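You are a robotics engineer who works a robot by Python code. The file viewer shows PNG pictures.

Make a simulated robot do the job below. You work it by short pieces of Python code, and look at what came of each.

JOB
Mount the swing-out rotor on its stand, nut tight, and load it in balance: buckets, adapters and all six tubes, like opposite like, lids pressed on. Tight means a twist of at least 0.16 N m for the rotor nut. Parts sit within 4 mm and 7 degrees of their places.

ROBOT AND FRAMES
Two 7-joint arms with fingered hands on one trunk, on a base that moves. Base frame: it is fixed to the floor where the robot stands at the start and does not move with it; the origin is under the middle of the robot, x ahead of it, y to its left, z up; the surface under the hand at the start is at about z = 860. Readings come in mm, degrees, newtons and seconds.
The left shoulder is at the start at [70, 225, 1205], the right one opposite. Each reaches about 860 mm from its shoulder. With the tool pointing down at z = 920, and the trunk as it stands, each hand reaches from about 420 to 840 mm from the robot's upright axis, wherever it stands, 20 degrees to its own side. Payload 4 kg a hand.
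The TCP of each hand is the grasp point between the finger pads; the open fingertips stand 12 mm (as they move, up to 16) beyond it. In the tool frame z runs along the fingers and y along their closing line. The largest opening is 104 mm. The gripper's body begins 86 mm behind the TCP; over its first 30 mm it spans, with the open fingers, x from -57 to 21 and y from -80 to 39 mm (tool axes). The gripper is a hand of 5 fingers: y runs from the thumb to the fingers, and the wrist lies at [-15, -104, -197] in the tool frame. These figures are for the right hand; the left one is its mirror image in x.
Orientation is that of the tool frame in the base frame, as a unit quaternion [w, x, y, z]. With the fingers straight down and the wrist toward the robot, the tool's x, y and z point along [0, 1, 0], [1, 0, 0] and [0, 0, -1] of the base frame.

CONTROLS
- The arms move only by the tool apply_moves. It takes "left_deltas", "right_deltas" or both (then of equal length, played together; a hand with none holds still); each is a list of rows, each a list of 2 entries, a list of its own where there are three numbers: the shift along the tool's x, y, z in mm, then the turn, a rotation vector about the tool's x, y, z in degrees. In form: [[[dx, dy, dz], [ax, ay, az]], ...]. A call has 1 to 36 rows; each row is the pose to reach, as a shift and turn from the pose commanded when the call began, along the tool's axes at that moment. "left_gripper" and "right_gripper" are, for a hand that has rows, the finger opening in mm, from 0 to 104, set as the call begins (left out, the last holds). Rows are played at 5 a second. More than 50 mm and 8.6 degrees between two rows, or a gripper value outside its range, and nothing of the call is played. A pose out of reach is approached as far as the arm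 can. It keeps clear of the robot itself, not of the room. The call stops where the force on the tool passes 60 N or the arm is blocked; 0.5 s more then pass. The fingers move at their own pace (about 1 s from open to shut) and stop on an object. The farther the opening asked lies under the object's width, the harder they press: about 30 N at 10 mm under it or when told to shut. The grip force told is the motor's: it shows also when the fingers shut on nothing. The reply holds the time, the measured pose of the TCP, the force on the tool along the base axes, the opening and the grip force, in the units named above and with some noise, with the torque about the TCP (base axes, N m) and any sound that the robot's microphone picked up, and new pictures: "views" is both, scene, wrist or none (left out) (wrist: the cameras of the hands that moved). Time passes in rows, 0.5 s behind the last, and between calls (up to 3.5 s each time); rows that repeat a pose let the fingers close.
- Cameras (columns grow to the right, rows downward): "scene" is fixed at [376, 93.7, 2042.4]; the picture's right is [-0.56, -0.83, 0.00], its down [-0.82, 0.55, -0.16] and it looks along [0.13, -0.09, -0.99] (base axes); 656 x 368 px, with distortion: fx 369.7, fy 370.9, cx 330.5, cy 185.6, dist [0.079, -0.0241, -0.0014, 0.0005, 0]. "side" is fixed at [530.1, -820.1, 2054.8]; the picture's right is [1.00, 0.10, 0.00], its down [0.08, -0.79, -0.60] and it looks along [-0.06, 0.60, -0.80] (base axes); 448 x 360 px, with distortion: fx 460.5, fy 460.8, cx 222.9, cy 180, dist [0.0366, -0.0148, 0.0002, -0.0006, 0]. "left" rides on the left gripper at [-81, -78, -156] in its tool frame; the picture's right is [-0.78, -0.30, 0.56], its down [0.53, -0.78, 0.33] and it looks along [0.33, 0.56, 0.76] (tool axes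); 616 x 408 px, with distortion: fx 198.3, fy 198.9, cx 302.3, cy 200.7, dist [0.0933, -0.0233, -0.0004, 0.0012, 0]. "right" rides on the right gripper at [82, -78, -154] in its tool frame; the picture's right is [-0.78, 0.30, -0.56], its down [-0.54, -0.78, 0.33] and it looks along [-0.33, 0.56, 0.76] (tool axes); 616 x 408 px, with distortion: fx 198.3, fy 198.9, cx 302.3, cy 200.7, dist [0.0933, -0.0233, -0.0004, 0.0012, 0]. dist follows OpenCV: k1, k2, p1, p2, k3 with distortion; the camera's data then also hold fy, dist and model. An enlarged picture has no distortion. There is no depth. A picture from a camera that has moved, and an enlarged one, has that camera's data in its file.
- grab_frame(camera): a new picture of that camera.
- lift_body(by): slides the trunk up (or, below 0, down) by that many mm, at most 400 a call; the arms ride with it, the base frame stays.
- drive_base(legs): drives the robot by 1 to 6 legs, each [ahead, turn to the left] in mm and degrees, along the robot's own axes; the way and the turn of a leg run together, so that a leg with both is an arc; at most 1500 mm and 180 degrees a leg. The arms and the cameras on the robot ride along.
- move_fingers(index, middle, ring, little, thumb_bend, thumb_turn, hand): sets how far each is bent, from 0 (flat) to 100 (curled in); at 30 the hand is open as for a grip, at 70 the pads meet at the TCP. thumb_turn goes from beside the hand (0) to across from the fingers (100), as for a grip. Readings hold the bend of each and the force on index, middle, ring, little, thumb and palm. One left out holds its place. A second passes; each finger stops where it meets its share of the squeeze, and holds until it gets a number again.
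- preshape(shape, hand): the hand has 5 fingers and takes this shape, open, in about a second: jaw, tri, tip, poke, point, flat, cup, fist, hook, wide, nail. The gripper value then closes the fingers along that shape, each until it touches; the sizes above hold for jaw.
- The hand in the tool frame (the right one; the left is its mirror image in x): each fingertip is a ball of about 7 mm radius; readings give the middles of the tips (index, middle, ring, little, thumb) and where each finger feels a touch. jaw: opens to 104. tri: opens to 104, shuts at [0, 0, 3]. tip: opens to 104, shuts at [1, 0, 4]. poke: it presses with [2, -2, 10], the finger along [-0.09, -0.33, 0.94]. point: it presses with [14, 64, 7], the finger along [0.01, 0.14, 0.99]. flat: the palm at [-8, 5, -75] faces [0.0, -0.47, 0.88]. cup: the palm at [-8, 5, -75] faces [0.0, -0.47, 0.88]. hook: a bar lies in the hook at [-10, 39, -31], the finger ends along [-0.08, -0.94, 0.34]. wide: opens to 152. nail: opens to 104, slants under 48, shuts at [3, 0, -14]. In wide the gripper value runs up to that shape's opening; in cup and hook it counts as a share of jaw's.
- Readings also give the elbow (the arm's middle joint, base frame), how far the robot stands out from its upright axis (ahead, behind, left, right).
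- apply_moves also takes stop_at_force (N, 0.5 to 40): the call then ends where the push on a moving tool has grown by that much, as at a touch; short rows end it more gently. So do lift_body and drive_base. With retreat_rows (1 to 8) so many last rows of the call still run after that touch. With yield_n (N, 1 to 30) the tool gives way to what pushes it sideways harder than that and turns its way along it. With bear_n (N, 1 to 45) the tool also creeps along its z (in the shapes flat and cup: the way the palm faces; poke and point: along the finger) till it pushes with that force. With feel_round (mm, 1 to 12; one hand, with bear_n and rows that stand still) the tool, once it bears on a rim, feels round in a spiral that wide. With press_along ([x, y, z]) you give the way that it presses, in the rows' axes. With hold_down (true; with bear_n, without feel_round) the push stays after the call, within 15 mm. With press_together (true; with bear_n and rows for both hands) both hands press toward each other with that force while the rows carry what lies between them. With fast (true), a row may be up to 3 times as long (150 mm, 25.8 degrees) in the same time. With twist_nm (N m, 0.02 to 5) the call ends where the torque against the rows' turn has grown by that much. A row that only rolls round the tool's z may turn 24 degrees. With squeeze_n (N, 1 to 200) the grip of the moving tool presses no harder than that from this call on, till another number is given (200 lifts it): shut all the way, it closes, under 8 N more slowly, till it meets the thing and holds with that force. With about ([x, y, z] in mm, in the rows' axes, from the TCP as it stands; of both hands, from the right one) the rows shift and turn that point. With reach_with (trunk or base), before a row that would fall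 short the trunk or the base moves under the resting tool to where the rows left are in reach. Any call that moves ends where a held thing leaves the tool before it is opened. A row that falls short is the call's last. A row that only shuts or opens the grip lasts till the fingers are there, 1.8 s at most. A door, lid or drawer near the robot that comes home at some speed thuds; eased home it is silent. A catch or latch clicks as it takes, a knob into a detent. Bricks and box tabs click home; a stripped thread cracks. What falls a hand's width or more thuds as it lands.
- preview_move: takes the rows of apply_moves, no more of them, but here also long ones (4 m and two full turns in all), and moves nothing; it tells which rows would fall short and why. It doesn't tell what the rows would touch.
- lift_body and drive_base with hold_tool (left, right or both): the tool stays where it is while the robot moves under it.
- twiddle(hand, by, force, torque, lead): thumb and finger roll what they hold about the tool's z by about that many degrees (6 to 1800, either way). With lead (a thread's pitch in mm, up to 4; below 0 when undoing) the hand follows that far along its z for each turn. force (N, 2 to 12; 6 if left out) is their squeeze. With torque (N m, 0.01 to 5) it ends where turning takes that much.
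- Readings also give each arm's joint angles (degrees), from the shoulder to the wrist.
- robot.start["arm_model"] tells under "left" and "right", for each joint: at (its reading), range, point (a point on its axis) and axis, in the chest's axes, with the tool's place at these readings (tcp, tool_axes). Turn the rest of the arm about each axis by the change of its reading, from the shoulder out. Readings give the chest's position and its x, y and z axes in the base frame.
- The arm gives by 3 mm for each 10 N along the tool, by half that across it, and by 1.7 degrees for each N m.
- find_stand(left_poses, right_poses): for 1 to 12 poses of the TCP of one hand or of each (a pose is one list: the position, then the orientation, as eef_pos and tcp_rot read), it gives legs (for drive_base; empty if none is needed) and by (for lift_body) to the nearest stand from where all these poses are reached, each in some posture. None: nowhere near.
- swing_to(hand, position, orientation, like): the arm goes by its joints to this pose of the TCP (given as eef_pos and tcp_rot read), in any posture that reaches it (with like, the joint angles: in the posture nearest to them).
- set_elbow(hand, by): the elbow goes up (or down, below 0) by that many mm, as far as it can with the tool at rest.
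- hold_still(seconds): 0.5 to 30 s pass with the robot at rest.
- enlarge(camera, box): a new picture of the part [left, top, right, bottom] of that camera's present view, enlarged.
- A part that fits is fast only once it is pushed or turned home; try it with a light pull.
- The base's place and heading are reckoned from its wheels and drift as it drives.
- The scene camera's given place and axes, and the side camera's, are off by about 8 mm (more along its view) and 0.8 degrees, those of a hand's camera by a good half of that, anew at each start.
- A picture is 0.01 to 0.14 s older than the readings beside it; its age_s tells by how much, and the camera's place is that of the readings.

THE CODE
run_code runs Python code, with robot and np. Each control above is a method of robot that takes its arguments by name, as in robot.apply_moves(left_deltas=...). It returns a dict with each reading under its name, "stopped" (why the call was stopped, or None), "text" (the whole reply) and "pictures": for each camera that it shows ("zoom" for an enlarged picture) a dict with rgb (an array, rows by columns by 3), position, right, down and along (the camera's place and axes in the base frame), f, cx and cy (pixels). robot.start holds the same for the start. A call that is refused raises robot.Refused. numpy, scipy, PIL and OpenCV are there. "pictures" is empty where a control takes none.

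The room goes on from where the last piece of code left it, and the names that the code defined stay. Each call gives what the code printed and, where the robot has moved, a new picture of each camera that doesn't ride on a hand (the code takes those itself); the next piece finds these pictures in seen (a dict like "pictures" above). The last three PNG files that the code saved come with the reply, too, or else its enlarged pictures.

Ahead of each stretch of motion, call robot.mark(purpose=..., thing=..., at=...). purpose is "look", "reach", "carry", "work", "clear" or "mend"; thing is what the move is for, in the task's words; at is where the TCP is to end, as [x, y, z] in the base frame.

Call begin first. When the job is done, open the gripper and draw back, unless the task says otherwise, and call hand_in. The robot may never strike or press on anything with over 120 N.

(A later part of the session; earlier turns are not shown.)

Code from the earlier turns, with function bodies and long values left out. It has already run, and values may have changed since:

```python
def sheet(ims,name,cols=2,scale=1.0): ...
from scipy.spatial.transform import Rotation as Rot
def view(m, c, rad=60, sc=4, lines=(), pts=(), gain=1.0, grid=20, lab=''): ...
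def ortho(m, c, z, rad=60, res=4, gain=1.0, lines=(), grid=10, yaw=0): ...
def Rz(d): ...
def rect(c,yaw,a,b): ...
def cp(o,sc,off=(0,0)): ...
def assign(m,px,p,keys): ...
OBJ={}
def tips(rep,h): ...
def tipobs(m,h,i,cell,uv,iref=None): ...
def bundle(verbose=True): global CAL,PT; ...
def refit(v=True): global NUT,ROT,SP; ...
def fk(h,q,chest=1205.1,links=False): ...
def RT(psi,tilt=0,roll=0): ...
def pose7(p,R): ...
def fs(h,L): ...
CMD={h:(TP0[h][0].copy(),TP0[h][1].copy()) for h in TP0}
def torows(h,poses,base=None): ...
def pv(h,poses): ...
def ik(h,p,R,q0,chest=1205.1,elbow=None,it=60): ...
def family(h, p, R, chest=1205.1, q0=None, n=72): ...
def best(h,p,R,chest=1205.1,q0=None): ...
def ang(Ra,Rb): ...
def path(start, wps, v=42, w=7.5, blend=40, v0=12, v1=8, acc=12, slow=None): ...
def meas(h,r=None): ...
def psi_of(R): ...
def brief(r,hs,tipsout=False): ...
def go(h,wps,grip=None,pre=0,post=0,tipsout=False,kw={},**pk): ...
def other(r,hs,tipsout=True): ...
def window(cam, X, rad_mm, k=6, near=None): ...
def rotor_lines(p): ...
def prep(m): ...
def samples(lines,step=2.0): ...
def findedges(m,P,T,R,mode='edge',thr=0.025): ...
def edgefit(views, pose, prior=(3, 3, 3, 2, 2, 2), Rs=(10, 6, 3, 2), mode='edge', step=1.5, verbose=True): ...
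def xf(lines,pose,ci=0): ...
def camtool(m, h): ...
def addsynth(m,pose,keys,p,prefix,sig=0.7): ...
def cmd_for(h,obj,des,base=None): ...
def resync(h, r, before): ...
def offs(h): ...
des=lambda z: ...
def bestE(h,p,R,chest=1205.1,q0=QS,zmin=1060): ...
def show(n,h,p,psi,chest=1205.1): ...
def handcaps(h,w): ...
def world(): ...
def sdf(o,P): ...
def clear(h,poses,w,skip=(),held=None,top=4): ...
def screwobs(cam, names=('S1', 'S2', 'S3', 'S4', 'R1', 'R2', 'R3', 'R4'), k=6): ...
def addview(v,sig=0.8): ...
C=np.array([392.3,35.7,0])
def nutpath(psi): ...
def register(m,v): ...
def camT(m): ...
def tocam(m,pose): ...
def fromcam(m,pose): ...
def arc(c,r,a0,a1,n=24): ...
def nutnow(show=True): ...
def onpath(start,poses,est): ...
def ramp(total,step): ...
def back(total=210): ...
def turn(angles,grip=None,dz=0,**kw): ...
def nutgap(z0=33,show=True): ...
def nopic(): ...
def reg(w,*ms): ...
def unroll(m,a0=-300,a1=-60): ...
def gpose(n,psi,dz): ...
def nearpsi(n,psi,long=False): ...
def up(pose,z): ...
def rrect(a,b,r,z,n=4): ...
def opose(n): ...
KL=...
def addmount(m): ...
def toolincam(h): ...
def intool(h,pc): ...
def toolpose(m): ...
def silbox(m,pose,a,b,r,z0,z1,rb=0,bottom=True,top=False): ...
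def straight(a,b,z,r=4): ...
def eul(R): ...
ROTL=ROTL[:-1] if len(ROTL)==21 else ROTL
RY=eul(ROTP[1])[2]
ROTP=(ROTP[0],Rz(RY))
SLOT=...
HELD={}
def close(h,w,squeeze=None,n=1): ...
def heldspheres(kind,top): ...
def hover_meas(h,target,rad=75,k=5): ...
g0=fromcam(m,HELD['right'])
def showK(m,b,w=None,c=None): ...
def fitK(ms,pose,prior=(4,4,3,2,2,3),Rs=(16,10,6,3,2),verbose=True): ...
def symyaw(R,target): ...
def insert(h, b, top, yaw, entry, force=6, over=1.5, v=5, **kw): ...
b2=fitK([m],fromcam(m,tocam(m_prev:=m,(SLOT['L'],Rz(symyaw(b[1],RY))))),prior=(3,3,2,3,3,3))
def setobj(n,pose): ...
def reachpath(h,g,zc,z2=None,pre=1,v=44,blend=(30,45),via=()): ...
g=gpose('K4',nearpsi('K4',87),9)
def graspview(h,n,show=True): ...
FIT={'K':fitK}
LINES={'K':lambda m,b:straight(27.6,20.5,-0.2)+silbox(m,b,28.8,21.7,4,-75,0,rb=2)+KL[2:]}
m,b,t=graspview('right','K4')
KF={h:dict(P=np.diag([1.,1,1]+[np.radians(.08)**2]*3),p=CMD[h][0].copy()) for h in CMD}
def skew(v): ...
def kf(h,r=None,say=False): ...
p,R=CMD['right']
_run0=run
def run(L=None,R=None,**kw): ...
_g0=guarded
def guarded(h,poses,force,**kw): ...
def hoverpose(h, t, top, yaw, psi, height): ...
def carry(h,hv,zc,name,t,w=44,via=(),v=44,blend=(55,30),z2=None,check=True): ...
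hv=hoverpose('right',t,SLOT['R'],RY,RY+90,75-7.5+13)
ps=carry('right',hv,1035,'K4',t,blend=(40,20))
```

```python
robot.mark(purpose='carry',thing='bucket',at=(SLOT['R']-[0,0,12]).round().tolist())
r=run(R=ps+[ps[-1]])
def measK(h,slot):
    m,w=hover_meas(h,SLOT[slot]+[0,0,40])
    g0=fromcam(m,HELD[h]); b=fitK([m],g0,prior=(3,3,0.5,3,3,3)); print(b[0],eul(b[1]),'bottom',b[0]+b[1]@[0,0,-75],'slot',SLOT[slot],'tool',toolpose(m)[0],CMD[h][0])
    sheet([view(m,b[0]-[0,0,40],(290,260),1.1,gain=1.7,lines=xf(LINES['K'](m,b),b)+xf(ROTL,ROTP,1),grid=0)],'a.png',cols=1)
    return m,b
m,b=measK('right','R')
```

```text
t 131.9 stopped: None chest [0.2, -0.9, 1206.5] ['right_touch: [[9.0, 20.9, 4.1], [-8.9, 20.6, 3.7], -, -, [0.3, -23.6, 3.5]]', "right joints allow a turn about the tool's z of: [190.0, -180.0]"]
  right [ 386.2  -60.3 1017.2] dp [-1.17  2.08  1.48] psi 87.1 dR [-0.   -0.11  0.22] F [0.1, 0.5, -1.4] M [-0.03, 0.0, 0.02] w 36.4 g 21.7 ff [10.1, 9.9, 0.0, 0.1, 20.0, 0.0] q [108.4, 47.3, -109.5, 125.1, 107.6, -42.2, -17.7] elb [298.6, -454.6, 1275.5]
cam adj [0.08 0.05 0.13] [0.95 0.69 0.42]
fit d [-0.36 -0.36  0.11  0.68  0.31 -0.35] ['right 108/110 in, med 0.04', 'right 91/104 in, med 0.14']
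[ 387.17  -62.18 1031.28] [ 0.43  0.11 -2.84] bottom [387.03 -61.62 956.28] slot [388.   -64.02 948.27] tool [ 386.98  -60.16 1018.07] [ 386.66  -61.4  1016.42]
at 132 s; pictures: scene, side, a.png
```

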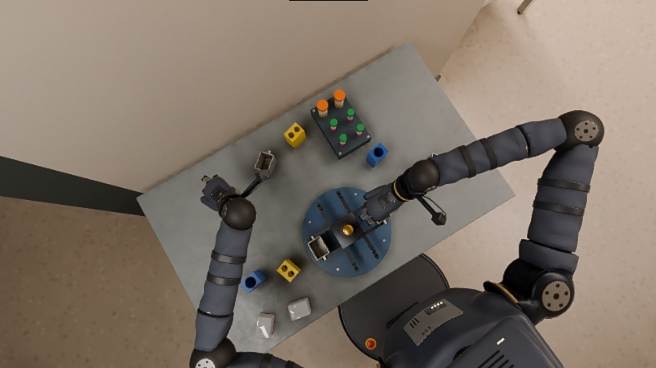

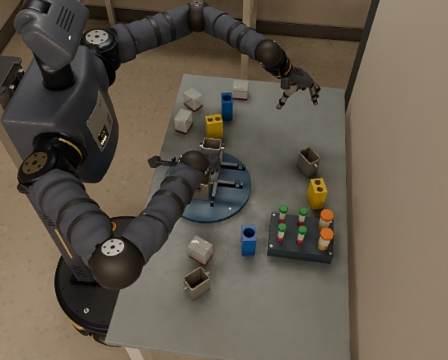

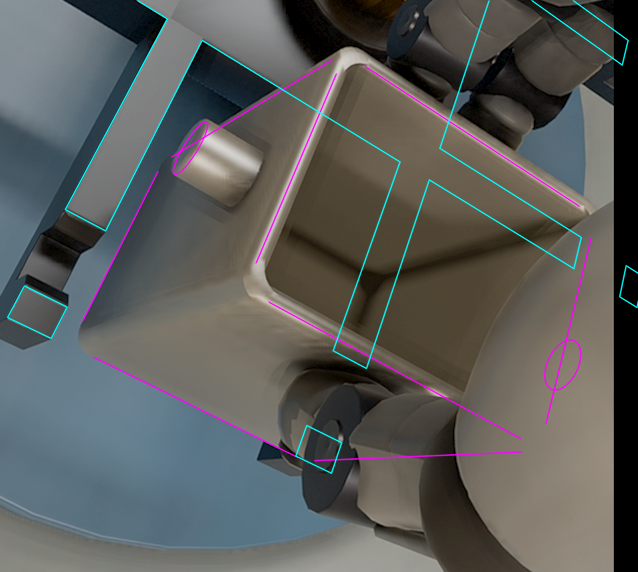

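```python
r=insert('right',b,SLOT['R']+[0,0,1.5],RY,75-7.5+6,over=1.5,force=5)
def afterK(h,slot,b):
    m,w=hover_meas(h,SLOT[slot]-[0,0,20]); tp=toolpose(m)[0]
    g0=fromcam(m,HELD[h]); print('top by grip',g0[0],'tool',tp)
    sheet([view(m,SLOT[slot]-[0,0,20],(290,260),1.1,gain=1.7,lines=xf(ROTL,ROTP,1),grid=0)],'a.png',cols=1)
afterK('right','R',b)
```

```text
rows 18 first shift [ 0.85 -1.95 -8.02]
t 135.9 stopped: None chest [-0.2, -1.3, 1206.8] ['right_touch: [[9.2, 21.2, 3.7], [-9.5, 21.7, 4.2], -, -, [-0.1, -22.2, 2.2]]', "right joints allow a turn about the tool's z of: [150.0, -180.0]"]
  right [387.8 -64.3 935.8] dp [ 0.29 -0.94  2.39] psi 87.0 dR [-0.04 -0.18 -0.34] F [-1.1, 1.1, 2.5] M [-0.01, 0.01, 0.0] w 34.0 g 22.1 ff [10.7, 10.6, 0.0, 0.0, 20.7, 0.0] q [100.5, 45.2, -117.0, 123.4, 95.3, -34.0, -16.3] elb [313.7, -448.7, 1244.7]
cam adj [0.49 0.2  0.3 ] [-1.4   3.62  2.07]
top by grip [388.08 -64.79 949.84] tool [387.57 -63.3  936.78]
at 136 s; pictures: scene, side, a.png
```

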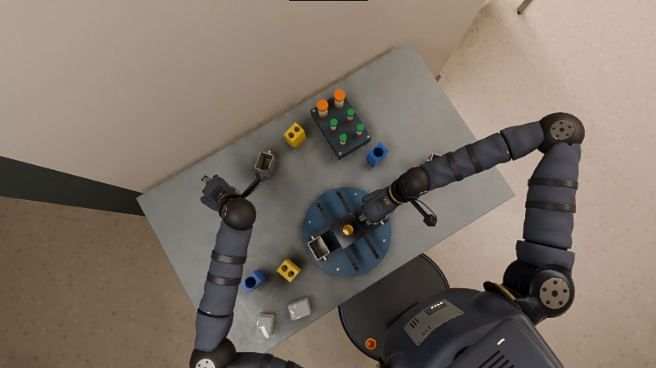

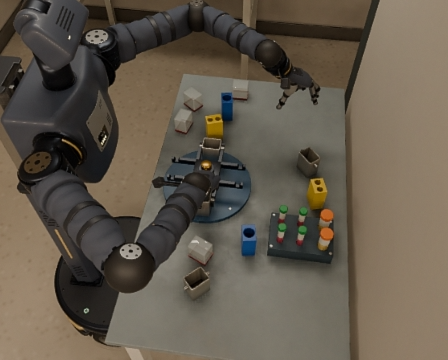

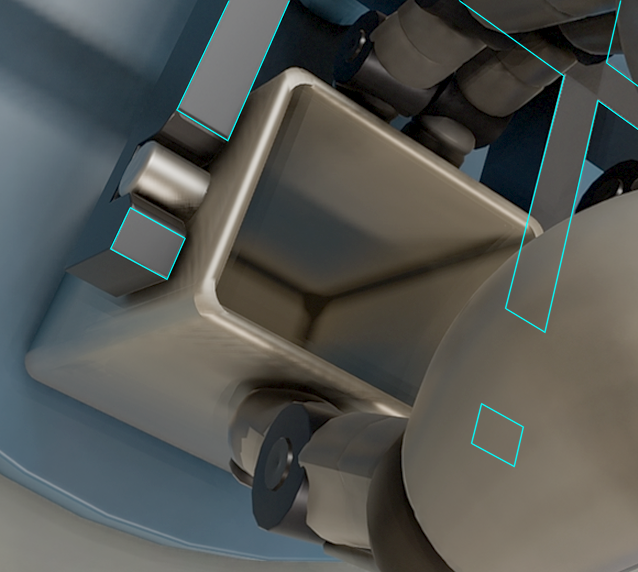

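```python
for s in SLOT: SLOT[s][2]=949.8
setobj('K2',(SLOT['L'],Rz(RY))); setobj('K4',(SLOT['R'],Rz(RY)))
gR=gpose('K3',nearpsi('K3',132),11); gL=gpose('K1',nearpsi('K1',38),11)
pR=reachpath('right',gR,1005,995)
kf('left',say=True)
pL=path(CMD['left'],[up(gL,990),gL],v=24,v0=6,v1=4,acc=6,blend=45)
print(len(pR),clear('right',pR[3:],62,skip=['K3','K4']),pv('right',pR)[:160])
print(len(pL),clear('left',pL[2:],62,skip=['K1']),pv('left',pL)[:160])
robot.mark(purpose='reach',thing='bucket',at=gL[0].round().tolist())
r=run(L=pL,R=pR,right_gripper=62,left_gripper=62,squeeze_n=22)
mR,bR,tR=graspview('right','K3',False)
mL,bL,tL=graspview('left','K1')
```

```text
kf left [-1.23  0.06 -0.22] [ 0.01 -0.01 -0.05]
14 [('L1', (36.8, 4)), ('rotor3', (49.2, 2)), ('rotor2', (49.3, 5)), ('nut', (49.4, 4))] every row is in reach; right fingertips at the last pose, as now bent (base frame): [[385.0, -303.0, 921.0], [398.0, -291.0, 921.0], [430.0, -302.0, 991.0], [44
12 [('table', (52.0, 2)), ('Y1', (70.2, 10)), ('wall', (84.8, 0)), ('G3', (125.5, 16))] every row is in reach; left fingertips at the last pose, as now bent (base frame): [[757.0, 162.0, 921.0], [747.0, 175.0, 920.0], [686.0, 148.0, 980.0], [678.0,
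t 139.6 stopped: None chest [0.7, -0.9, 1209.1] ["left joints allow a turn about the tool's z of: [110.0, -40.0]", "right joints allow a turn about the tool's z of: [240.0, -100.0]"]
  left [707.7 132.7 924.6] dp [ 0.13 -0.44  0.89] psi 37.5 dR [ 0.05  0.1  -0.39] F [-0.3, 0.3, 0.3] M [0.0, 0.0, -0.01] w 61.9 g 0.1 ff [0.0, 0.1, 0.0, 0.0, 0.0, 0.1] q [79.3, 15.0, -86.7, 61.4, 43.5, -82.9, 87.9] elb [387.9, 292.0, 1150.3]
  right [ 409.4 -316.1  925.3] dp [ 0.45 -1.44  1.23] psi 132.1 dR [0.   0.   0.08] F [-0.5, 0.1, -0.8] M [0.01, 0.01, 0.0] w 62.8 g 0.0 ff [0.1, 0.0, 0.0, 0.0, 0.1, 0.1] q [91.0, 65.9, -106.4, 96.1, 125.0, -84.5, -108.6] elb [219.2, -519.3, 1205.1]
fit d [ 1.1  -3.51  2.54  0.67  0.44 -0.26] ['right 115/115 in, med 0.23', 'right 114/154 in, med 0.56']
K3 fit [ 410.04 -318.17  937.6 ] [ 0.67  0.44 41.75] top centre in tool [  0.12  -0.54 -12.54] axes [-1.   -0.01 -0.  ]
fit d [-0.36  0.41  0.67  0.01 -0.01 -0.33] ['left 119/119 in, med 0.09', 'left 88/94 in, med 0.22']
K1 fit [707.21 133.55 935.38] [  0.01  -0.01 -52.41] top centre in tool [ 0.2   0.53 -9.99] axes [-1.  0. -0.]
at 140 s; pictures: scene, side, a.png
```

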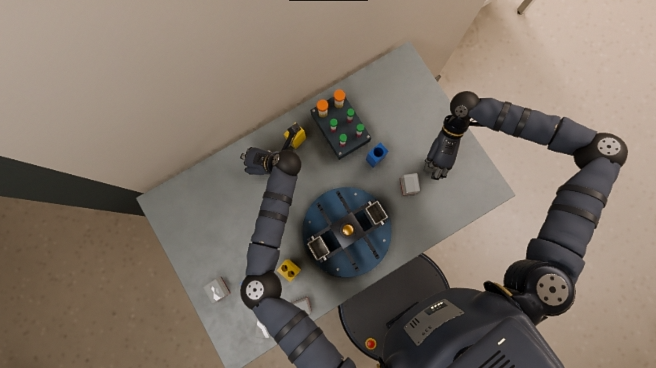

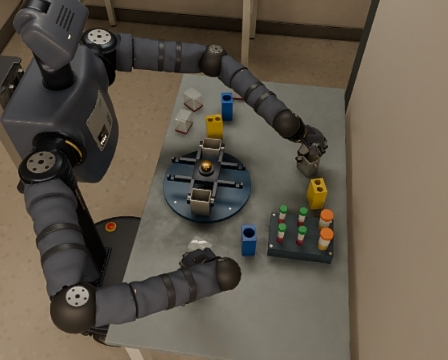

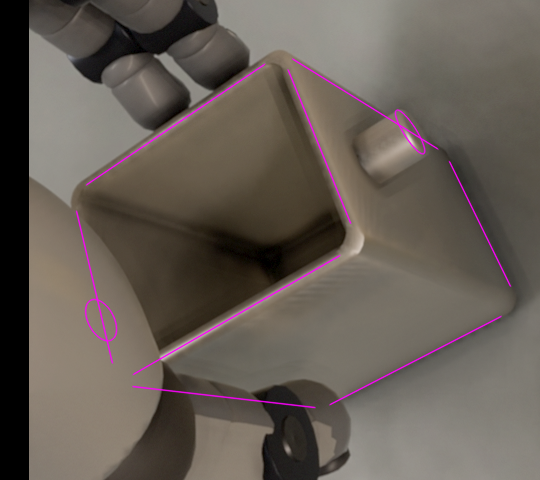

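```python
def fuse(m,wc=0.35):
    h=m.cam; m.adj=None; pt,Rt=toolpose(m); pc,Rc=CMD[h]
    D=Rot.from_rotvec((1-wc)*Rot.from_matrix(Rc@Rt.T).as_rotvec()).as_matrix(); pn=wc*pt+(1-wc)*pc; p=camT(m)[0]
    m.adj=np.r_[Rot.from_matrix(D.T).as_rotvec(),pn+D@(p-pt)-p]
def graspview(h,n,show=True,m=None):
    if m is None: m=window(h,opose(n)[0]-[0,0,33],60,k=5); addmount(m)
    fuse(m)
    b=FIT[n[0]]([m],opose(n),prior=(3,3,0.3,.2,.2,2)); t=intool(h,tocam(m,b))
    print(n,'fit',b[0],eul(b[1]),'top centre in tool',t[0],'axes',t[1][:,0]); HELD[h]=tocam(m,b)
    if show: sheet([view(m,b[0]-[0,0,25],(270,240),1.0,gain=1.5,lines=xf(LINES[n[0]](m,b),b),grid=0)],'a.png',cols=1)
    else: nopic()
    return m,b,t
mR,bR,tR=graspview('right','K3',False,mR); mL,bL,tL=graspview('left','K1',False,mL)
r=run(L=[CMD['left']],R=[CMD['right']],left_gripper=20,right_gripper=20,squeeze_n=22,quiet=True)
for h in CMD: print(h,r[h+'_gripper_width'],r[h+'_gripper_force'],r[h+'_finger forces'],r.get(h+'_touch'))
hv=hoverpose('left',tL,SLOT['F'],RY+90,RY,75-9+13)
ps=carry('left',hv,1042,'K1',tL,blend=(40,20))
robot.mark(purpose='carry',thing='bucket',at=(SLOT['F']-[0,0,11]).round().tolist())
r=run(L=ps+[ps[-1]])
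m,b=measK('left','F')
```

```text
fit d [ 0.05 -0.11  0.05 -0.2  -0.12 -0.43] ['right 112/116 in, med 0.28', 'right 137/161 in, med 0.56']
K3 fit [ 409.   -314.77  935.11] [-0.2  -0.12 41.58] top centre in tool [ -0.58   1.15 -10.42] axes [-1.   -0.01  0.  ]
fit d [ 0.04  0.24 -0.07 -0.   -0.01 -0.11] ['left 119/119 in, med 0.08', 'left 87/94 in, med 0.21']
K1 fit [707.61 133.38 934.64] [ -0.    -0.01 -52.18] top centre in tool [  0.14   0.46 -10.13] axes [-1.  0. -0.]
left 34.1 21.5 [11.3, 10.6, 0.1, 0.0, 21.7, 0.0] [[-8.5, 20.9, 3.4], [9.4, 21.2, 3.9], None, None, [-0.1, -23.3, 3.2]]
right 36.1 21.6 [11.0, 10.8, 0.1, 0.0, 21.9, 0.0] [[8.9, 21.8, 3.9], [-9.5, 21.7, 4.6], None, None, [0.1, -22.0, 2.9]]
12 [('rotor1', (14.2, 99)), ('rotor0', (14.3, 99)), ('rotor2', (41.6, 99)), ('rotor4', (41.6, 99))] every row is in reach; left fingertips at the last pose, as now bent (base frame): [[515.0, 23.0, 1014.0], [517.0, 40.0, 1014.0], [485.0, 57.0, 1079.0], [485.0,
t 143.7 stopped: None chest [1.1, 0.1, 1206.4] ['left_touch: [[-7.6, 21.5, 3.1], [9.0, 21.4, 4.2], -, -, [0.0, -23.3, 2.4]]', 'right_touch: [[9.3, 20.7, 3.8], [-8.2, 21.0, 3.8], -, -, [0.4, -23.2, 2.9]]', "left joints allow a turn about the tool's z of: [230.0, -100.0]"]
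  left [ 490.9   33.9 1018.1] dp [-0.86  2.46 -0.57] psi -2.4 dR [-0.08  0.24  0.1 ] F [0.1, 0.2, -0.7] M [-0.02, -0.03, 0.01] w 33.8 g 21.6 ff [11.1, 10.6, 0.0, 0.0, 21.6, 0.1] q [85.6, 27.8, -83.5, 118.6, 51.8, -93.4, 85.0] elb [373.1, 362.4, 1187.1]
cam adj [-0.09  0.22  0.21] [-0.89 -0.62  0.53]
fit d [-1.36 -1.02  0.22  0.63  0.29  0.1 ] ['left 110/112 in, med 0.12', 'left 137/152 in, med 0.26']
[ 489.61   32.   1029.88] [  0.58   0.33 -92.58] bottom [489.18  32.75 954.89] slot [492.23  31.56 949.8 ] tool [ 490.55   32.94 1019.47] [ 491.46   32.2  1018.56]
at 144 s; pictures: scene, side, a.png
```

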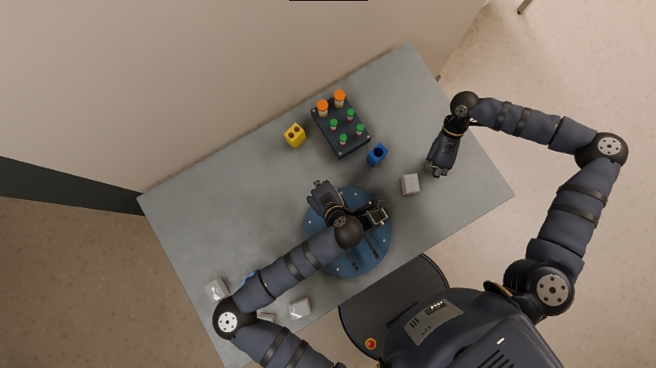

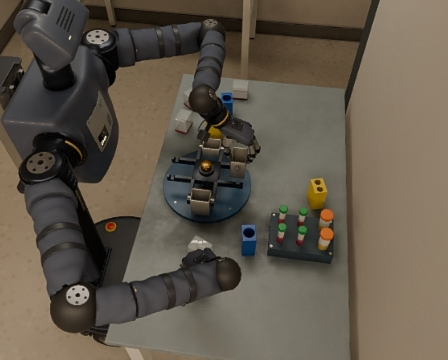

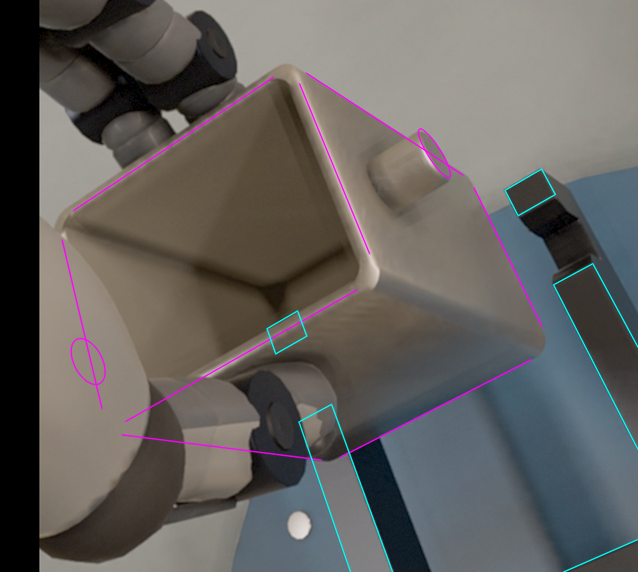

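```python
Vs=window('side',b[0]-[0,0,35],60)
bs=fitK([Vs],b,prior=(3,3,.3,.5,.5,1),Rs=(4,3,2)); print('side',bs[0],eul(bs[1]))
bj=fitK([m,Vs],b,prior=(3,3,3,2,2,2),Rs=(4,3,2)); print('joint',bj[0],eul(bj[1]))
r=insert('left',bj,SLOT['F'],RY+90,75-9+6,over=1.5,force=5)
afterK('left','F',bj)
```

```text
fit d [ 0.51  0.24 -0.03  0.04  0.09 -0.46] ['side 146/150 in, med 0.18', 'side 183/198 in, med 0.20']
side [ 490.12   32.24 1029.85] [  0.62   0.42 -93.04]
fit d [ 0.35  0.2  -0.51 -0.05  0.12 -0.19] ['left 111/113 in, med 0.19', 'left 128/149 in, med 0.22', 'side 150/151 in, med 0.26', 'side 167/199 in, med 0.40']
joint [ 489.97   32.2  1029.38] [  0.53   0.45 -92.77]
rows 17 first shift [ 2.35 -0.73 -7.56]
t 147.5 stopped: None chest [0.8, -0.0, 1206.5] ['left_touch: [[-7.6, 21.1, 3.4], [9.3, 21.0, 4.1], -, -, [0.2, -23.4, 2.8]]', 'right_touch: [[8.6, 19.8, 2.8], [-8.2, 20.2, 3.9], -, -, [0.5, -22.8, 3.0]]', "left joints allow a turn about the tool's z of: [240.0, -90.0]"]
  left [493.5  32.3 938.6] dp [-0.31  0.83  1.11] psi -2.4 dR [-0.04  0.04 -0.17] F [1.8, 0.4, 2.1] M [-0.03, -0.03, -0.03] w 33.8 g 22.1 ff [11.8, 11.1, 0.0, 0.0, 22.0, 0.2] q [76.7, 28.1, -89.5, 117.1, 39.5, -87.6, 87.4] elb [362.1, 363.0, 1137.0]
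cam adj [-0.1  -0.02  0.14] [ 0.03 -0.51  0.95]
top by grip [492.92  31.76 949.13] tool [492.72  31.63 939.02]
at 147 s; pictures: scene, side, a.png
```

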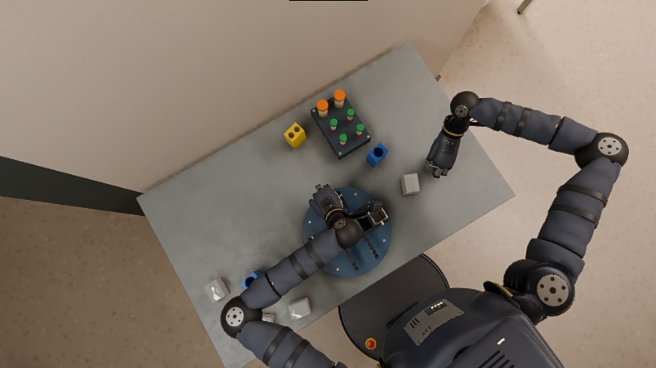

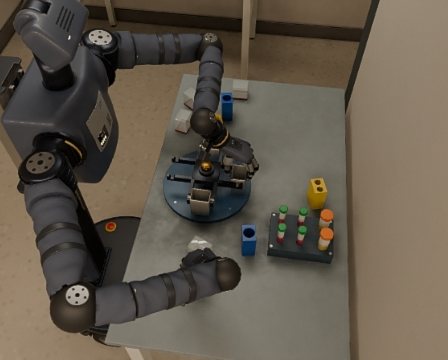

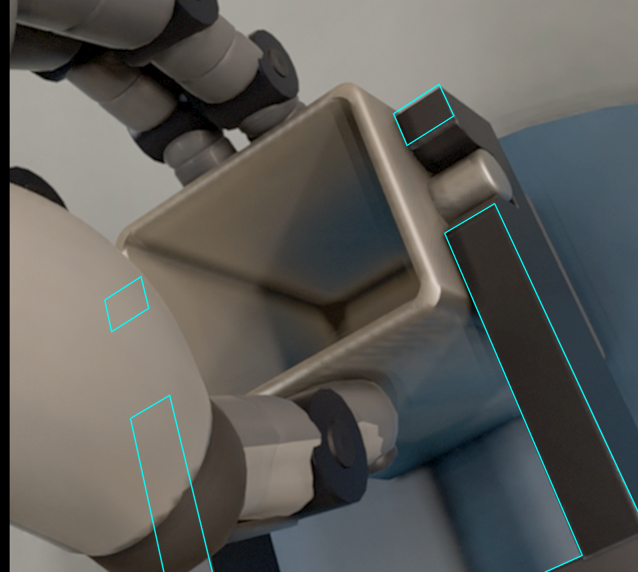

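```python
setobj('K1',(SLOT['F'],Rz(RY+90)))
def boxedges(m,pose,a,b,z0,z1,trim=1.5,vert=True):
    c=pose[1].T@(camT(m)[0]-pose[0]); vis={(0,1):c[0]>a,(0,-1):c[0]<-a,(1,1):c[1]>b,(1,-1):c[1]<-b}; L=[]
    for (ax,s),v in vis.items():
        for z,ok in((z1,True),(z0,v)):
            if ok: L.append(np.array([[s*a,t*(b-trim),z] if ax==0 else [t*(a-trim),s*b,z] for t in(-1,1)]))
    if vert:
        for sx in(1,-1):
            for sy in(1,-1):
                if vis[(0,sx)] or vis[(1,sy)]: L.append(np.array([[sx*a,sy*b,z0+trim],[sx*a,sy*b,z1-trim]]))
    return L
AD={'Y':(25.5,18.5,88.3),'B':(25.5,18.5,88.3)}
def mkfit(kind):
    def f(ms,pose,prior=(4,4,3,2,2,3),Rs=(14,9,5,3,2),verbose=True):
        a,b,H=AD[kind]
        return edgefit([(m,boxedges(m,pose,a,b,-H,0)) for m in ms],pose,prior=prior,Rs=Rs,step=1.0,verbose=verbose)
    return f
for kk in 'YB': FIT[kk]=mkfit(kk); LINES[kk]=(lambda kk:lambda m,b:boxedges(m,b,AD[kk][0],AD[kk][1],-AD[kk][2],0))(kk)
gL=gpose('Y2',nearpsi('Y2',-73),4.0)
pL=reachpath('left',gL,1005,1000)
print(len(pL),clear('left',pL[3:],56,skip=['K1','Y2']),pv('left',pL)[:160])
robot.mark(purpose='reach',thing='yellow adapter',at=gL[0].round().tolist())
r=run(L=pL,left_gripper=58)
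mL,bL,tL=graspview('left','Y2')
hv=hoverpose('right',tR,SLOT['N'],RY+90,RY+180,75-9+13)
ps=carry('right',hv,1048,'K3',tR,blend=(45,25))
```

```text
16 [('K2', (36.9, 1)), ('B2', (40.5, 11)), ('nut', (44.7, 12)), ('rotor2', (48.9, 2))] every row is in reach; left fingertips at the last pose, as now bent (base frame): [[391.0, 220.0, 940.0], [407.0, 225.0, 940.0], [414.0, 257.0, 1010.0], [425.0
t 152.0 stopped: None chest [-0.2, 0.3, 1208.2] ['right_touch: [[9.0, 21.1, 3.8], [-8.0, 20.7, 4.1], -, -, [-0.4, -22.6, 2.3]]', "left joints allow a turn about the tool's z of: [170.0, -60.0]"]
  left [389.7 246.5 944.4] dp [-1.38  0.42  0.06] psi -73.0 dR [-0.02  0.11 -0.15] F [0.2, 0.8, 0.2] M [-0.05, -0.02, -0.02] w 59.1 g 0.1 ff [0.0, 0.0, 0.1, 0.0, 0.0, 0.0] q [72.0, 80.9, -83.8, 124.1, 103.5, -50.9, -38.7] elb [139.9, 547.6, 1189.3]
fit d [ 0.64 -0.52 -0.14 -0.15 -0.18  0.22] ['left 393/420 in, med 0.32']
Y2 fit [391.71 245.55 948.21] [-0.15 -0.18 17.39] top centre in tool [ 0.61  0.76 -3.6 ] axes [ 1. -0. -0.]
15 [('rotor1', (14.0, 99)), ('rotor0', (14.4, 99)), ('K4', (33.6, 99)), ('rotor3', (40.9, 99))] every row is in reach; right fingertips at the last pose, as now bent (base frame): [[269.0, 31.0, 1014.0], [269.0, 48.0, 1014.0], [299.0, 64.0, 1083.0], [300.0
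at 152 s; pictures: scene, side, a.png
```

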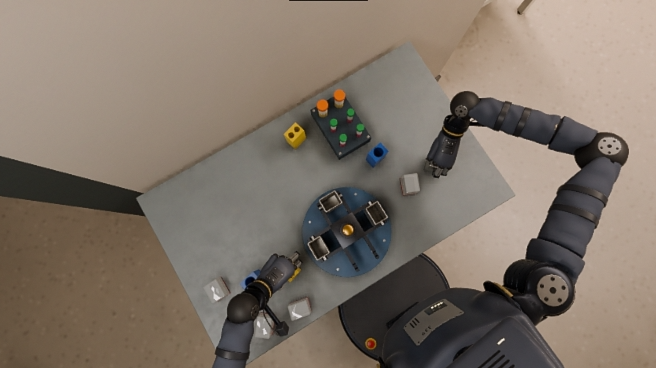

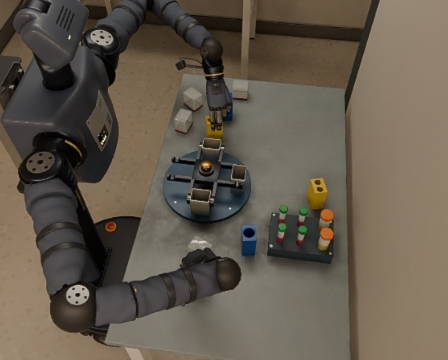

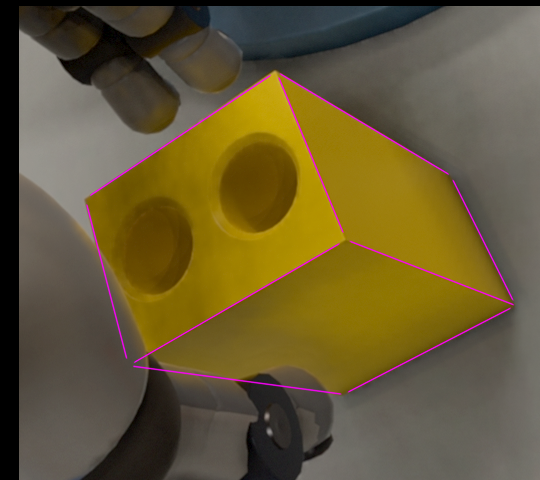

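```python
Vs=window('side',C+[0,0,930],135); Vc=window('scene',C+[0,0,935],135)
KP={}
def measbuckets(slots,Vs,Vc):
    for s in slots:
        p0=(SLOT[s].copy(),Rz(RY+(90 if s in 'FN' else 0)))
        vs=[(mm,straight(27.6,20.5,-0.2),'ridge') for mm in(Vs,Vc) if mm is not None]
        if Vs is not None: vs.append((Vs,silbox(Vs,p0,28.8,21.7,4,-75,0,rb=2)))
        KP[s]=edgefit(vs,p0,prior=(2,2,2,1.5,1.5,1.5),Rs=(4,3,2),step=1); print(s,KP[s][0],eul(KP[s][1]),'vs slot',Rz(-RY)@(KP[s][0]-SLOT[s]))
measbuckets('LRF',Vs,Vc)
ln=sum([xf(straight(27.6,20.5,-0.2),KP[s]) for s in KP],[])
sheet([view(Vs,C+[0,0,930],(250,250),2.0,gain=1.5,lines=ln,grid=0)],'b.png',cols=1)
robot.mark(purpose='carry',thing='bucket',at=(SLOT['N']-[0,0,11]).round().tolist())
r=run(R=ps+[ps[-1]])
m,b=measK('right','N')
```

```text
fit d [-0.28 -0.07  0.79  0.23  0.19  0.18] ['side 107/107 in, med 0.07', 'scene 160/160 in, med 0.28', 'side 86/107 in, med 0.33']
L [396.37 135.72 950.59] [ 0.23  0.19 -2.3 ] vs slot [-0.27 -0.08  0.79]
fit d [-0.55 -0.42  1.18 -0.32 -0.08 -0.02] ['side 160/160 in, med 0.14', 'scene 160/160 in, med 0.07', 'side 80/87 in, med 0.63']
R [387.46 -64.44 950.98] [-0.32 -0.08 -2.5 ] vs slot [-0.53 -0.44  1.18]
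fit d [-0.61 -0.77  0.9  -0.07  0.02 -0.12] ['side 160/160 in, med 0.20', 'scene 160/160 in, med 0.11', 'side 162/177 in, med 0.17']
F [491.62  30.79 950.7 ] [-0.07  0.02 87.41] vs slot [-0.58 -0.79  0.9 ]
t 155.5 stopped: None chest [0.5, -0.6, 1208.8] ['right_touch: [[8.4, 20.8, 4.0], [-7.4, 20.9, 4.2], -, -, [1.9, -22.7, 2.5]]', "right joints allow a turn about the tool's z of: [110.0, -110.0]"]
  right [ 295.    39.8 1018.7] dp [1.45 0.22 0.32] psi 177.9 dR [-0.16 -0.16 -0.08] F [0.3, -0.3, -1.9] M [0.04, 0.03, -0.02] w 34.4 g 22.0 ff [10.5, 10.6, 0.1, 0.0, 21.1, 0.1] q [98.7, 8.8, -97.7, 103.0, 134.3, -80.5, -90.5] elb [396.0, -255.4, 1254.7]
cam adj [-0.18 -0.28  0.05] [ 1.04 -0.5   0.84]
fit d [ 2.84 -0.76 -0.29 -0.03  0.14 -1.1 ] ['right 90/93 in, med 0.22', 'right 120/145 in, med 0.17']
[ 296.15   40.91 1029.  ] [-0.18  0.08 86.16] bottom [296.04  40.67 954.  ] slot [292.42  40.21 949.8 ] tool [ 294.47   40.94 1018.96] [ 294.04   39.68 1018.4 ]
at 155 s; pictures: scene, side, b.png, a.png
```

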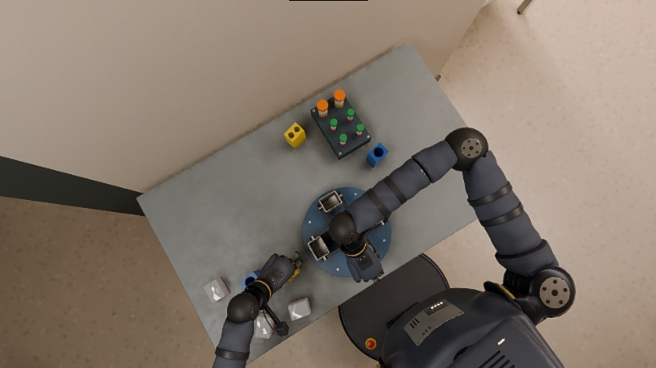

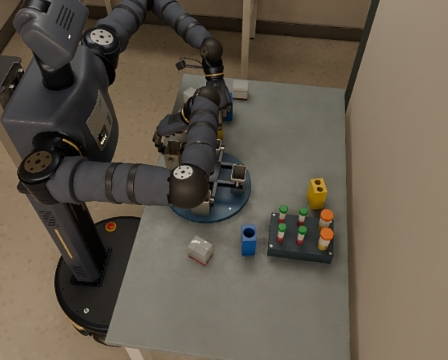

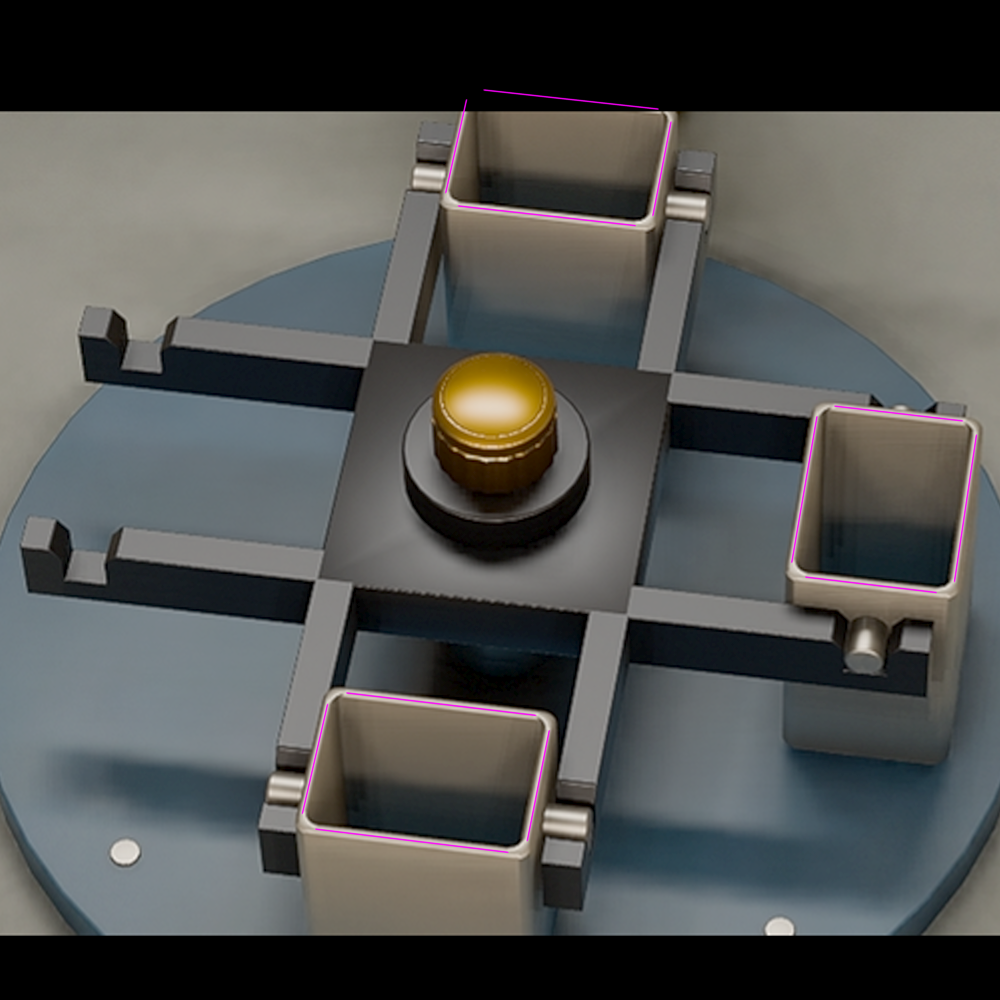

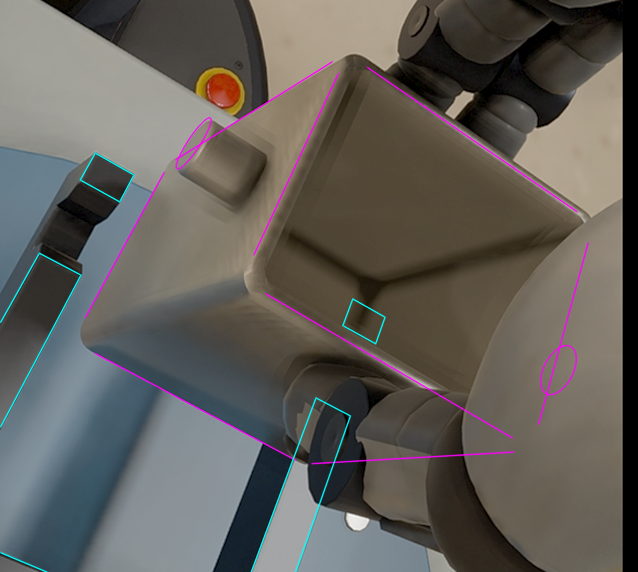

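```python
for s in SLOT: SLOT[s][2]=950.5
r=insert('right',b,SLOT['N'],RY+90,75-9.5+6,over=1.8,force=5)
afterK('right','N',b)
```

```text
rows 17 first shift [-3.69 -0.72 -7.01]
t 159.3 stopped: None chest [-0.0, 0.4, 1212.5] ['right_touch: [[9.6, 20.5, 3.8], [-7.3, 20.7, 3.4], -, -, [0.8, -23.2, 3.3]]', "right joints allow a turn about the tool's z of: [70.0, -120.0]"]
  right [289.8  38.6 939.6] dp [-0.56 -0.37  1.5 ] psi 179.2 dR [ 0.07 -0.31 -0.11] F [0.5, -0.8, 3.2] M [0.01, -0.02, -0.03] w 34.4 g 22.1 ff [10.3, 10.7, 0.0, 0.0, 22.4, 0.0] q [92.0, 7.5, -105.0, 102.6, 126.7, -74.6, -94.5] elb [397.9, -250.8, 1215.5]
cam adj [-0.09 -0.21 -0.06] [1.19 0.43 0.4 ]
top by grip [289.38  40.23 950.99] tool [290.58  39.58 940.64]
at 159 s; pictures: scene, side, a.png
```

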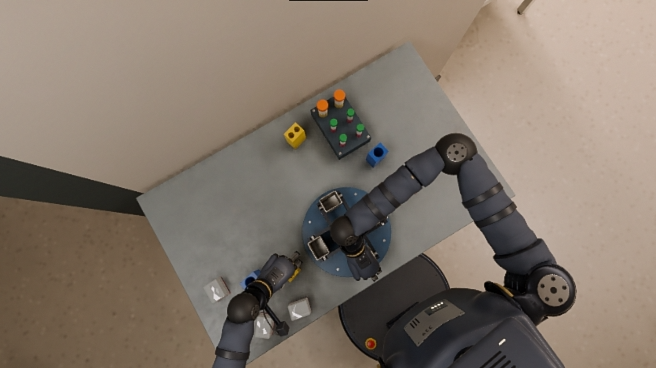

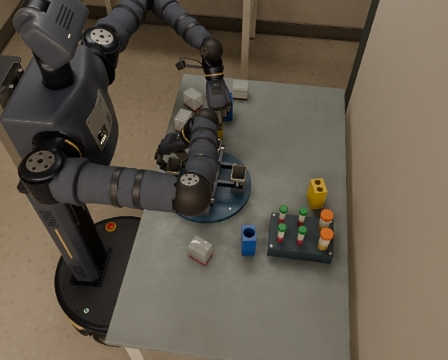

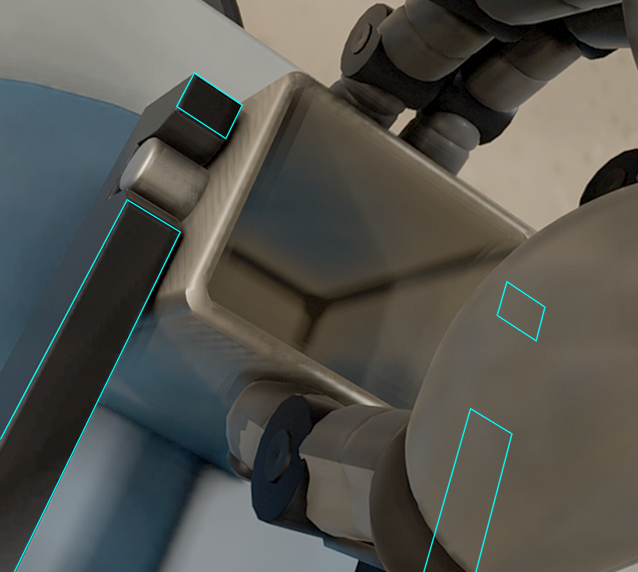

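```python
setobj('K3',(SLOT['N'],Rz(RY+90)))
gR=gpose('Y1',nearpsi('Y1',13),4.0)
pR=[CMD['right']]+path(CMD['right'],[up(CMD['right'],1020),([gR[0][0],gR[0][1],1015],gR[1]),gR],v=46,w=8.2,v0=9,v1=5,acc=11,blend=[30,40])
print(len(pR),clear('right',pR[3:],58,skip=['K3','Y1']),pv('right',pR)[:200])
```

```text
28 [('nut', (33.5, 2)), ('wall', (44.3, 3)), ('hub', (52.8, 2)), ('O1', (53.2, 8))] every row is in reach; right fingertips at the last pose, as now bent (base frame): [[753.0, 20.0, 941.0], [757.0, 4.0, 941.0], [733.0, -19.0, 1010.0], [735.0, -31.0, 1016.0], [704.0, 0.0, 942.0]]
at 159 s; pictures: scene, side
```

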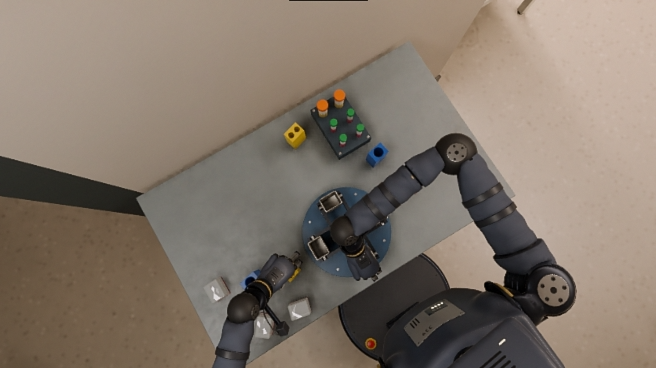

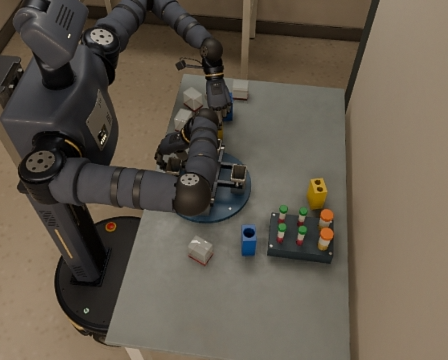

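```python
robot.mark(purpose='reach',thing='yellow adapter',at=gR[0].round().tolist())
r=run(R=pR,right_gripper=58)
Vs=window('side',C+[0,0,930],150); Vc=window('scene',C+[0,0,935],135)
measbuckets('N',Vs,Vc)
mR,bR,tR=graspview('right','Y1')
kf('left',say=True); mL,bL,tL=graspview('left','Y2',False)
# bucket opening, from above
sheet([ortho(Vc,KP[s][0],KP[s][0][2]-0.5,36,7,gain=1.3,lines=[rect(KP[s][0],eul(KP[s][1])[2],51,37)]) for s in 'LN'],'a.png')
```

```text
t 166.6 stopped: None chest [0.5, -0.3, 1211.5] ["right joints allow a turn about the tool's z of: [50.0, -40.0]"]
  right [731.8   6.8 942.9] dp [ 0.59 -0.46 -1.44] psi 13.4 dR [ 0.11 -0.23 -0.19] F [-0.2, -0.2, -0.8] M [-0.01, 0.01, 0.03] w 58.6 g 0.1 ff [0.0, 0.0, 0.0, 0.0, 0.0, 0.0] q [95.4, 1.8, -120.4, 49.5, 88.4, -40.8, 44.2] elb [399.4, -219.1, 1230.1]
fit d [-0.18  0.04  0.17  0.01 -0.17  0.37] ['side 47/48 in, med 0.11', 'scene 160/160 in, med 0.07', 'side 6/8 in, med 0.85']
N [292.24  40.24 950.67] [ 0.01 -0.17 87.89] vs slot [-0.18  0.03  0.17]
fit d [-0.68  0.24 -0.32 -0.15 -0.11  0.25] ['right 423/444 in, med 0.24']
Y1 fit [730.54   7.51 948.02] [ -0.15  -0.11 -76.16] top centre in tool [ 1.09 -0.35 -3.86] axes [-1.    0.01 -0.  ]
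kf left [-0.17  0.11  0.05] [ 0.    0.   -0.01]
fit d [ 0.23 -0.26 -0.21 -0.21 -0.09  0.3 ] ['left 383/427 in, med 0.36']
Y2 fit [391.31 245.82 948.13] [-0.21 -0.09 17.47] top centre in tool [ 0.35  0.57 -3.41] axes [ 1.   -0.01 -0.  ]
at 167 s; pictures: scene, side, a.png
```

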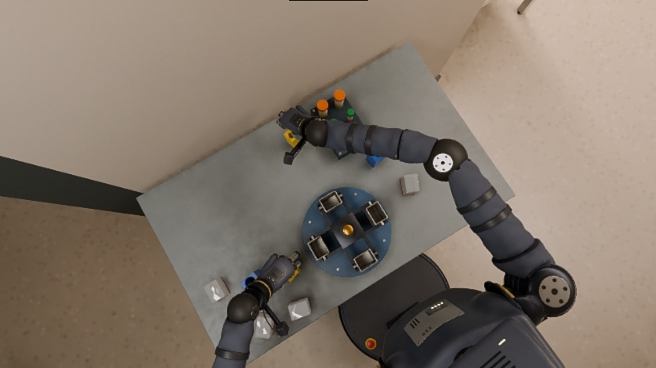

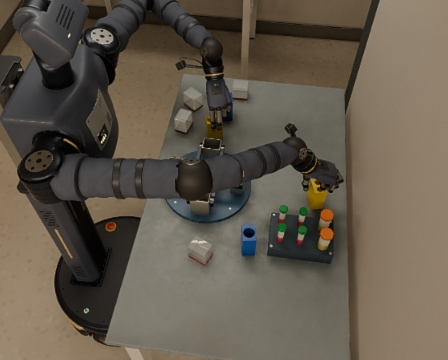

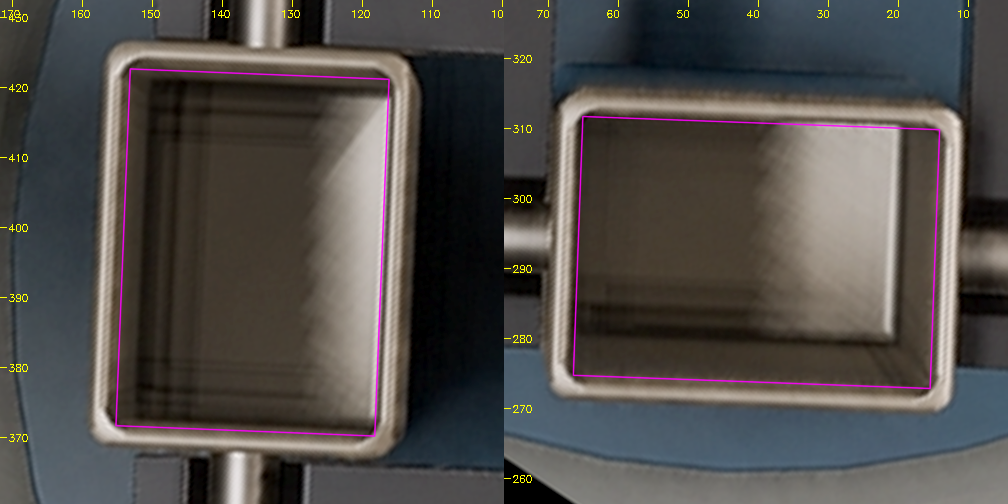

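```python
r=run(L=[CMD['left']],R=[CMD['right']],left_gripper=15,right_gripper=15,squeeze_n=15,quiet=True)
for h in CMD: print(h,r[h+'_gripper_width'],r[h+'_gripper_force'],r[h+'_finger forces'],r.get(h+'_touch'))
AD['Y']=(25.5,18.5,88.0); AD['B']=(25.5,18.5,88.0)
def regrip(h,n):
    m=window(h,opose(n)[0]-[0,0,40],60,k=5); fuse(m)
    b=FIT[n[0]]([m],fromcam(m,HELD[h]),prior=(3,3,.5,3,3,3)); HELD[h]=tocam(m,b); t=intool(h,HELD[h]); print('held',n,t[0],eul(b[1])); return t
tL=regrip('left','Y2')
hv=hoverpose('left',tL,KP['L'][0],eul(KP['L'][1])[2],RY-90,88+7)
ps=carry('left',hv,1062,'Y2',tL,w=37,blend=(30,14))
robot.mark(purpose='carry',thing='yellow adapter',at=(KP['L'][0]+[0,0,13]).round().tolist())
r=run(L=ps+[ps[-1]])
def measA(h,n,s,fixed=()):
    H=AD[n[0]][2]
    m=window(h,KP[s][0]+[0,0,45],68,k=6); addmount(m); w=window(h,ROTP[0]+[0,0,19],105,k=3.5); adj=reg(w,m); print('cam adj',np.degrees(adj[:3]),adj[3:])
    g0=fromcam(m,HELD[h]); b=FIT[n[0]]([m],g0,prior=(3,3,0.6,3,3,3)); bt=b[0]+b[1]@[0,0,-H]
    print('hand cam: top',b[0],eul(b[1]),'bottom',bt,'bucket',KP[s][0],eul(KP[s][1]),'off',bt-KP[s][0])
    ims=[view(m,KP[s][0]+[0,0,12],(230,210),1.7,gain=1.5,lines=xf(LINES[n[0]](m,b),b)+xf(straight(27.6,20.5,-0.2),KP[s],1),grid=0)]
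    ms=[m]
    for c in fixed:
        V=window(c,KP[s][0]+[0,0,40],62); ms.append(V)
        ims.append(view(V,KP[s][0]+[0,0,35],(110,105),3.4,gain=1.5,lines=xf(LINES[n[0]](V,b),b)+xf(straight(27.6,20.5,-0.2),KP[s],1),grid=0))
    sheet(ims,'a.png',cols=2); return ms,b
ms,b=measA('left','Y2','L',['side'])
```

```text
left 31.7 14.7 [7.7, 6.6, 0.0, 0.1, 14.2, 0.0] [[-8.7, 17.3, 3.9], [8.7, 18.0, 3.8], None, None, [-0.2, -20.3, 2.8]]
right 30.8 14.3 [7.0, 7.4, 0.0, 0.0, 14.5, 0.0] [[8.9, 16.8, 4.6], [-10.0, 16.0, 4.0], None, None, [0.2, -21.2, 3.1]]
fit d [-0.34  1.46  1.19 -0.17  0.75 -0.52] ['left 379/413 in, med 0.35']
held Y2 [ 0.46 -0.93 -4.6 ] [-0.37  0.67 16.95]
9 [('K2', (7.8, 99)), ('K2pin', (18.5, 99)), ('rotor3', (18.7, 99)), ('rotor2', (19.3, 99))] every row is in reach; left fingertips at the last pose, as now bent (base frame): [[386.0, 113.0, 1036.0], [403.0, 112.0, 1036.0], [421.0, 141.0, 1100.0], [432
t 170.2 stopped: None chest [0.6, -0.7, 1212.0] ['left_touch: [[-8.1, 18.3, 4.0], [8.6, 17.1, 4.0], -, -, [-0.3, -20.5, 2.6]]', 'right_touch: [[9.0, 16.9, 4.1], [-8.2, 16.0, 3.9], -, -, [-0.3, -21.0, 2.9]]', "left joints allow a turn about the tool's z of: [170.0, -70.0]"]
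  left [ 396.1  136.  1039.3] dp [ 0.22  1.19 -1.69] psi -92.3 dR [ 0.12  0.11 -0.15] F [0.2, -0.1, -1.3] M [-0.02, 0.02, 0.02] w 31.8 g 15.5 ff [7.2, 7.2, 0.1, 0.0, 14.4, 0.0] q [82.3, 59.5, -75.9, 121.9, 109.9, -66.8, -33.0] elb [251.6, 498.3, 1192.3]
cam adj [-0.08  0.12 -0.15] [-1.73  0.13 -1.06]
fit d [-0.05  0.88  1.51 -0.07 -0.67  0.73] ['left 373/382 in, med 0.21']
hand cam: top [ 395.68  138.05 1045.68] [ 0.02  0.05 -1.56] bottom [395.61 138.08 957.68] bucket [396.37 135.72 950.59] [ 0.23  0.19 -2.3 ] off [-0.76  2.36  7.08]
at 170 s; pictures: scene, side, a.png
```

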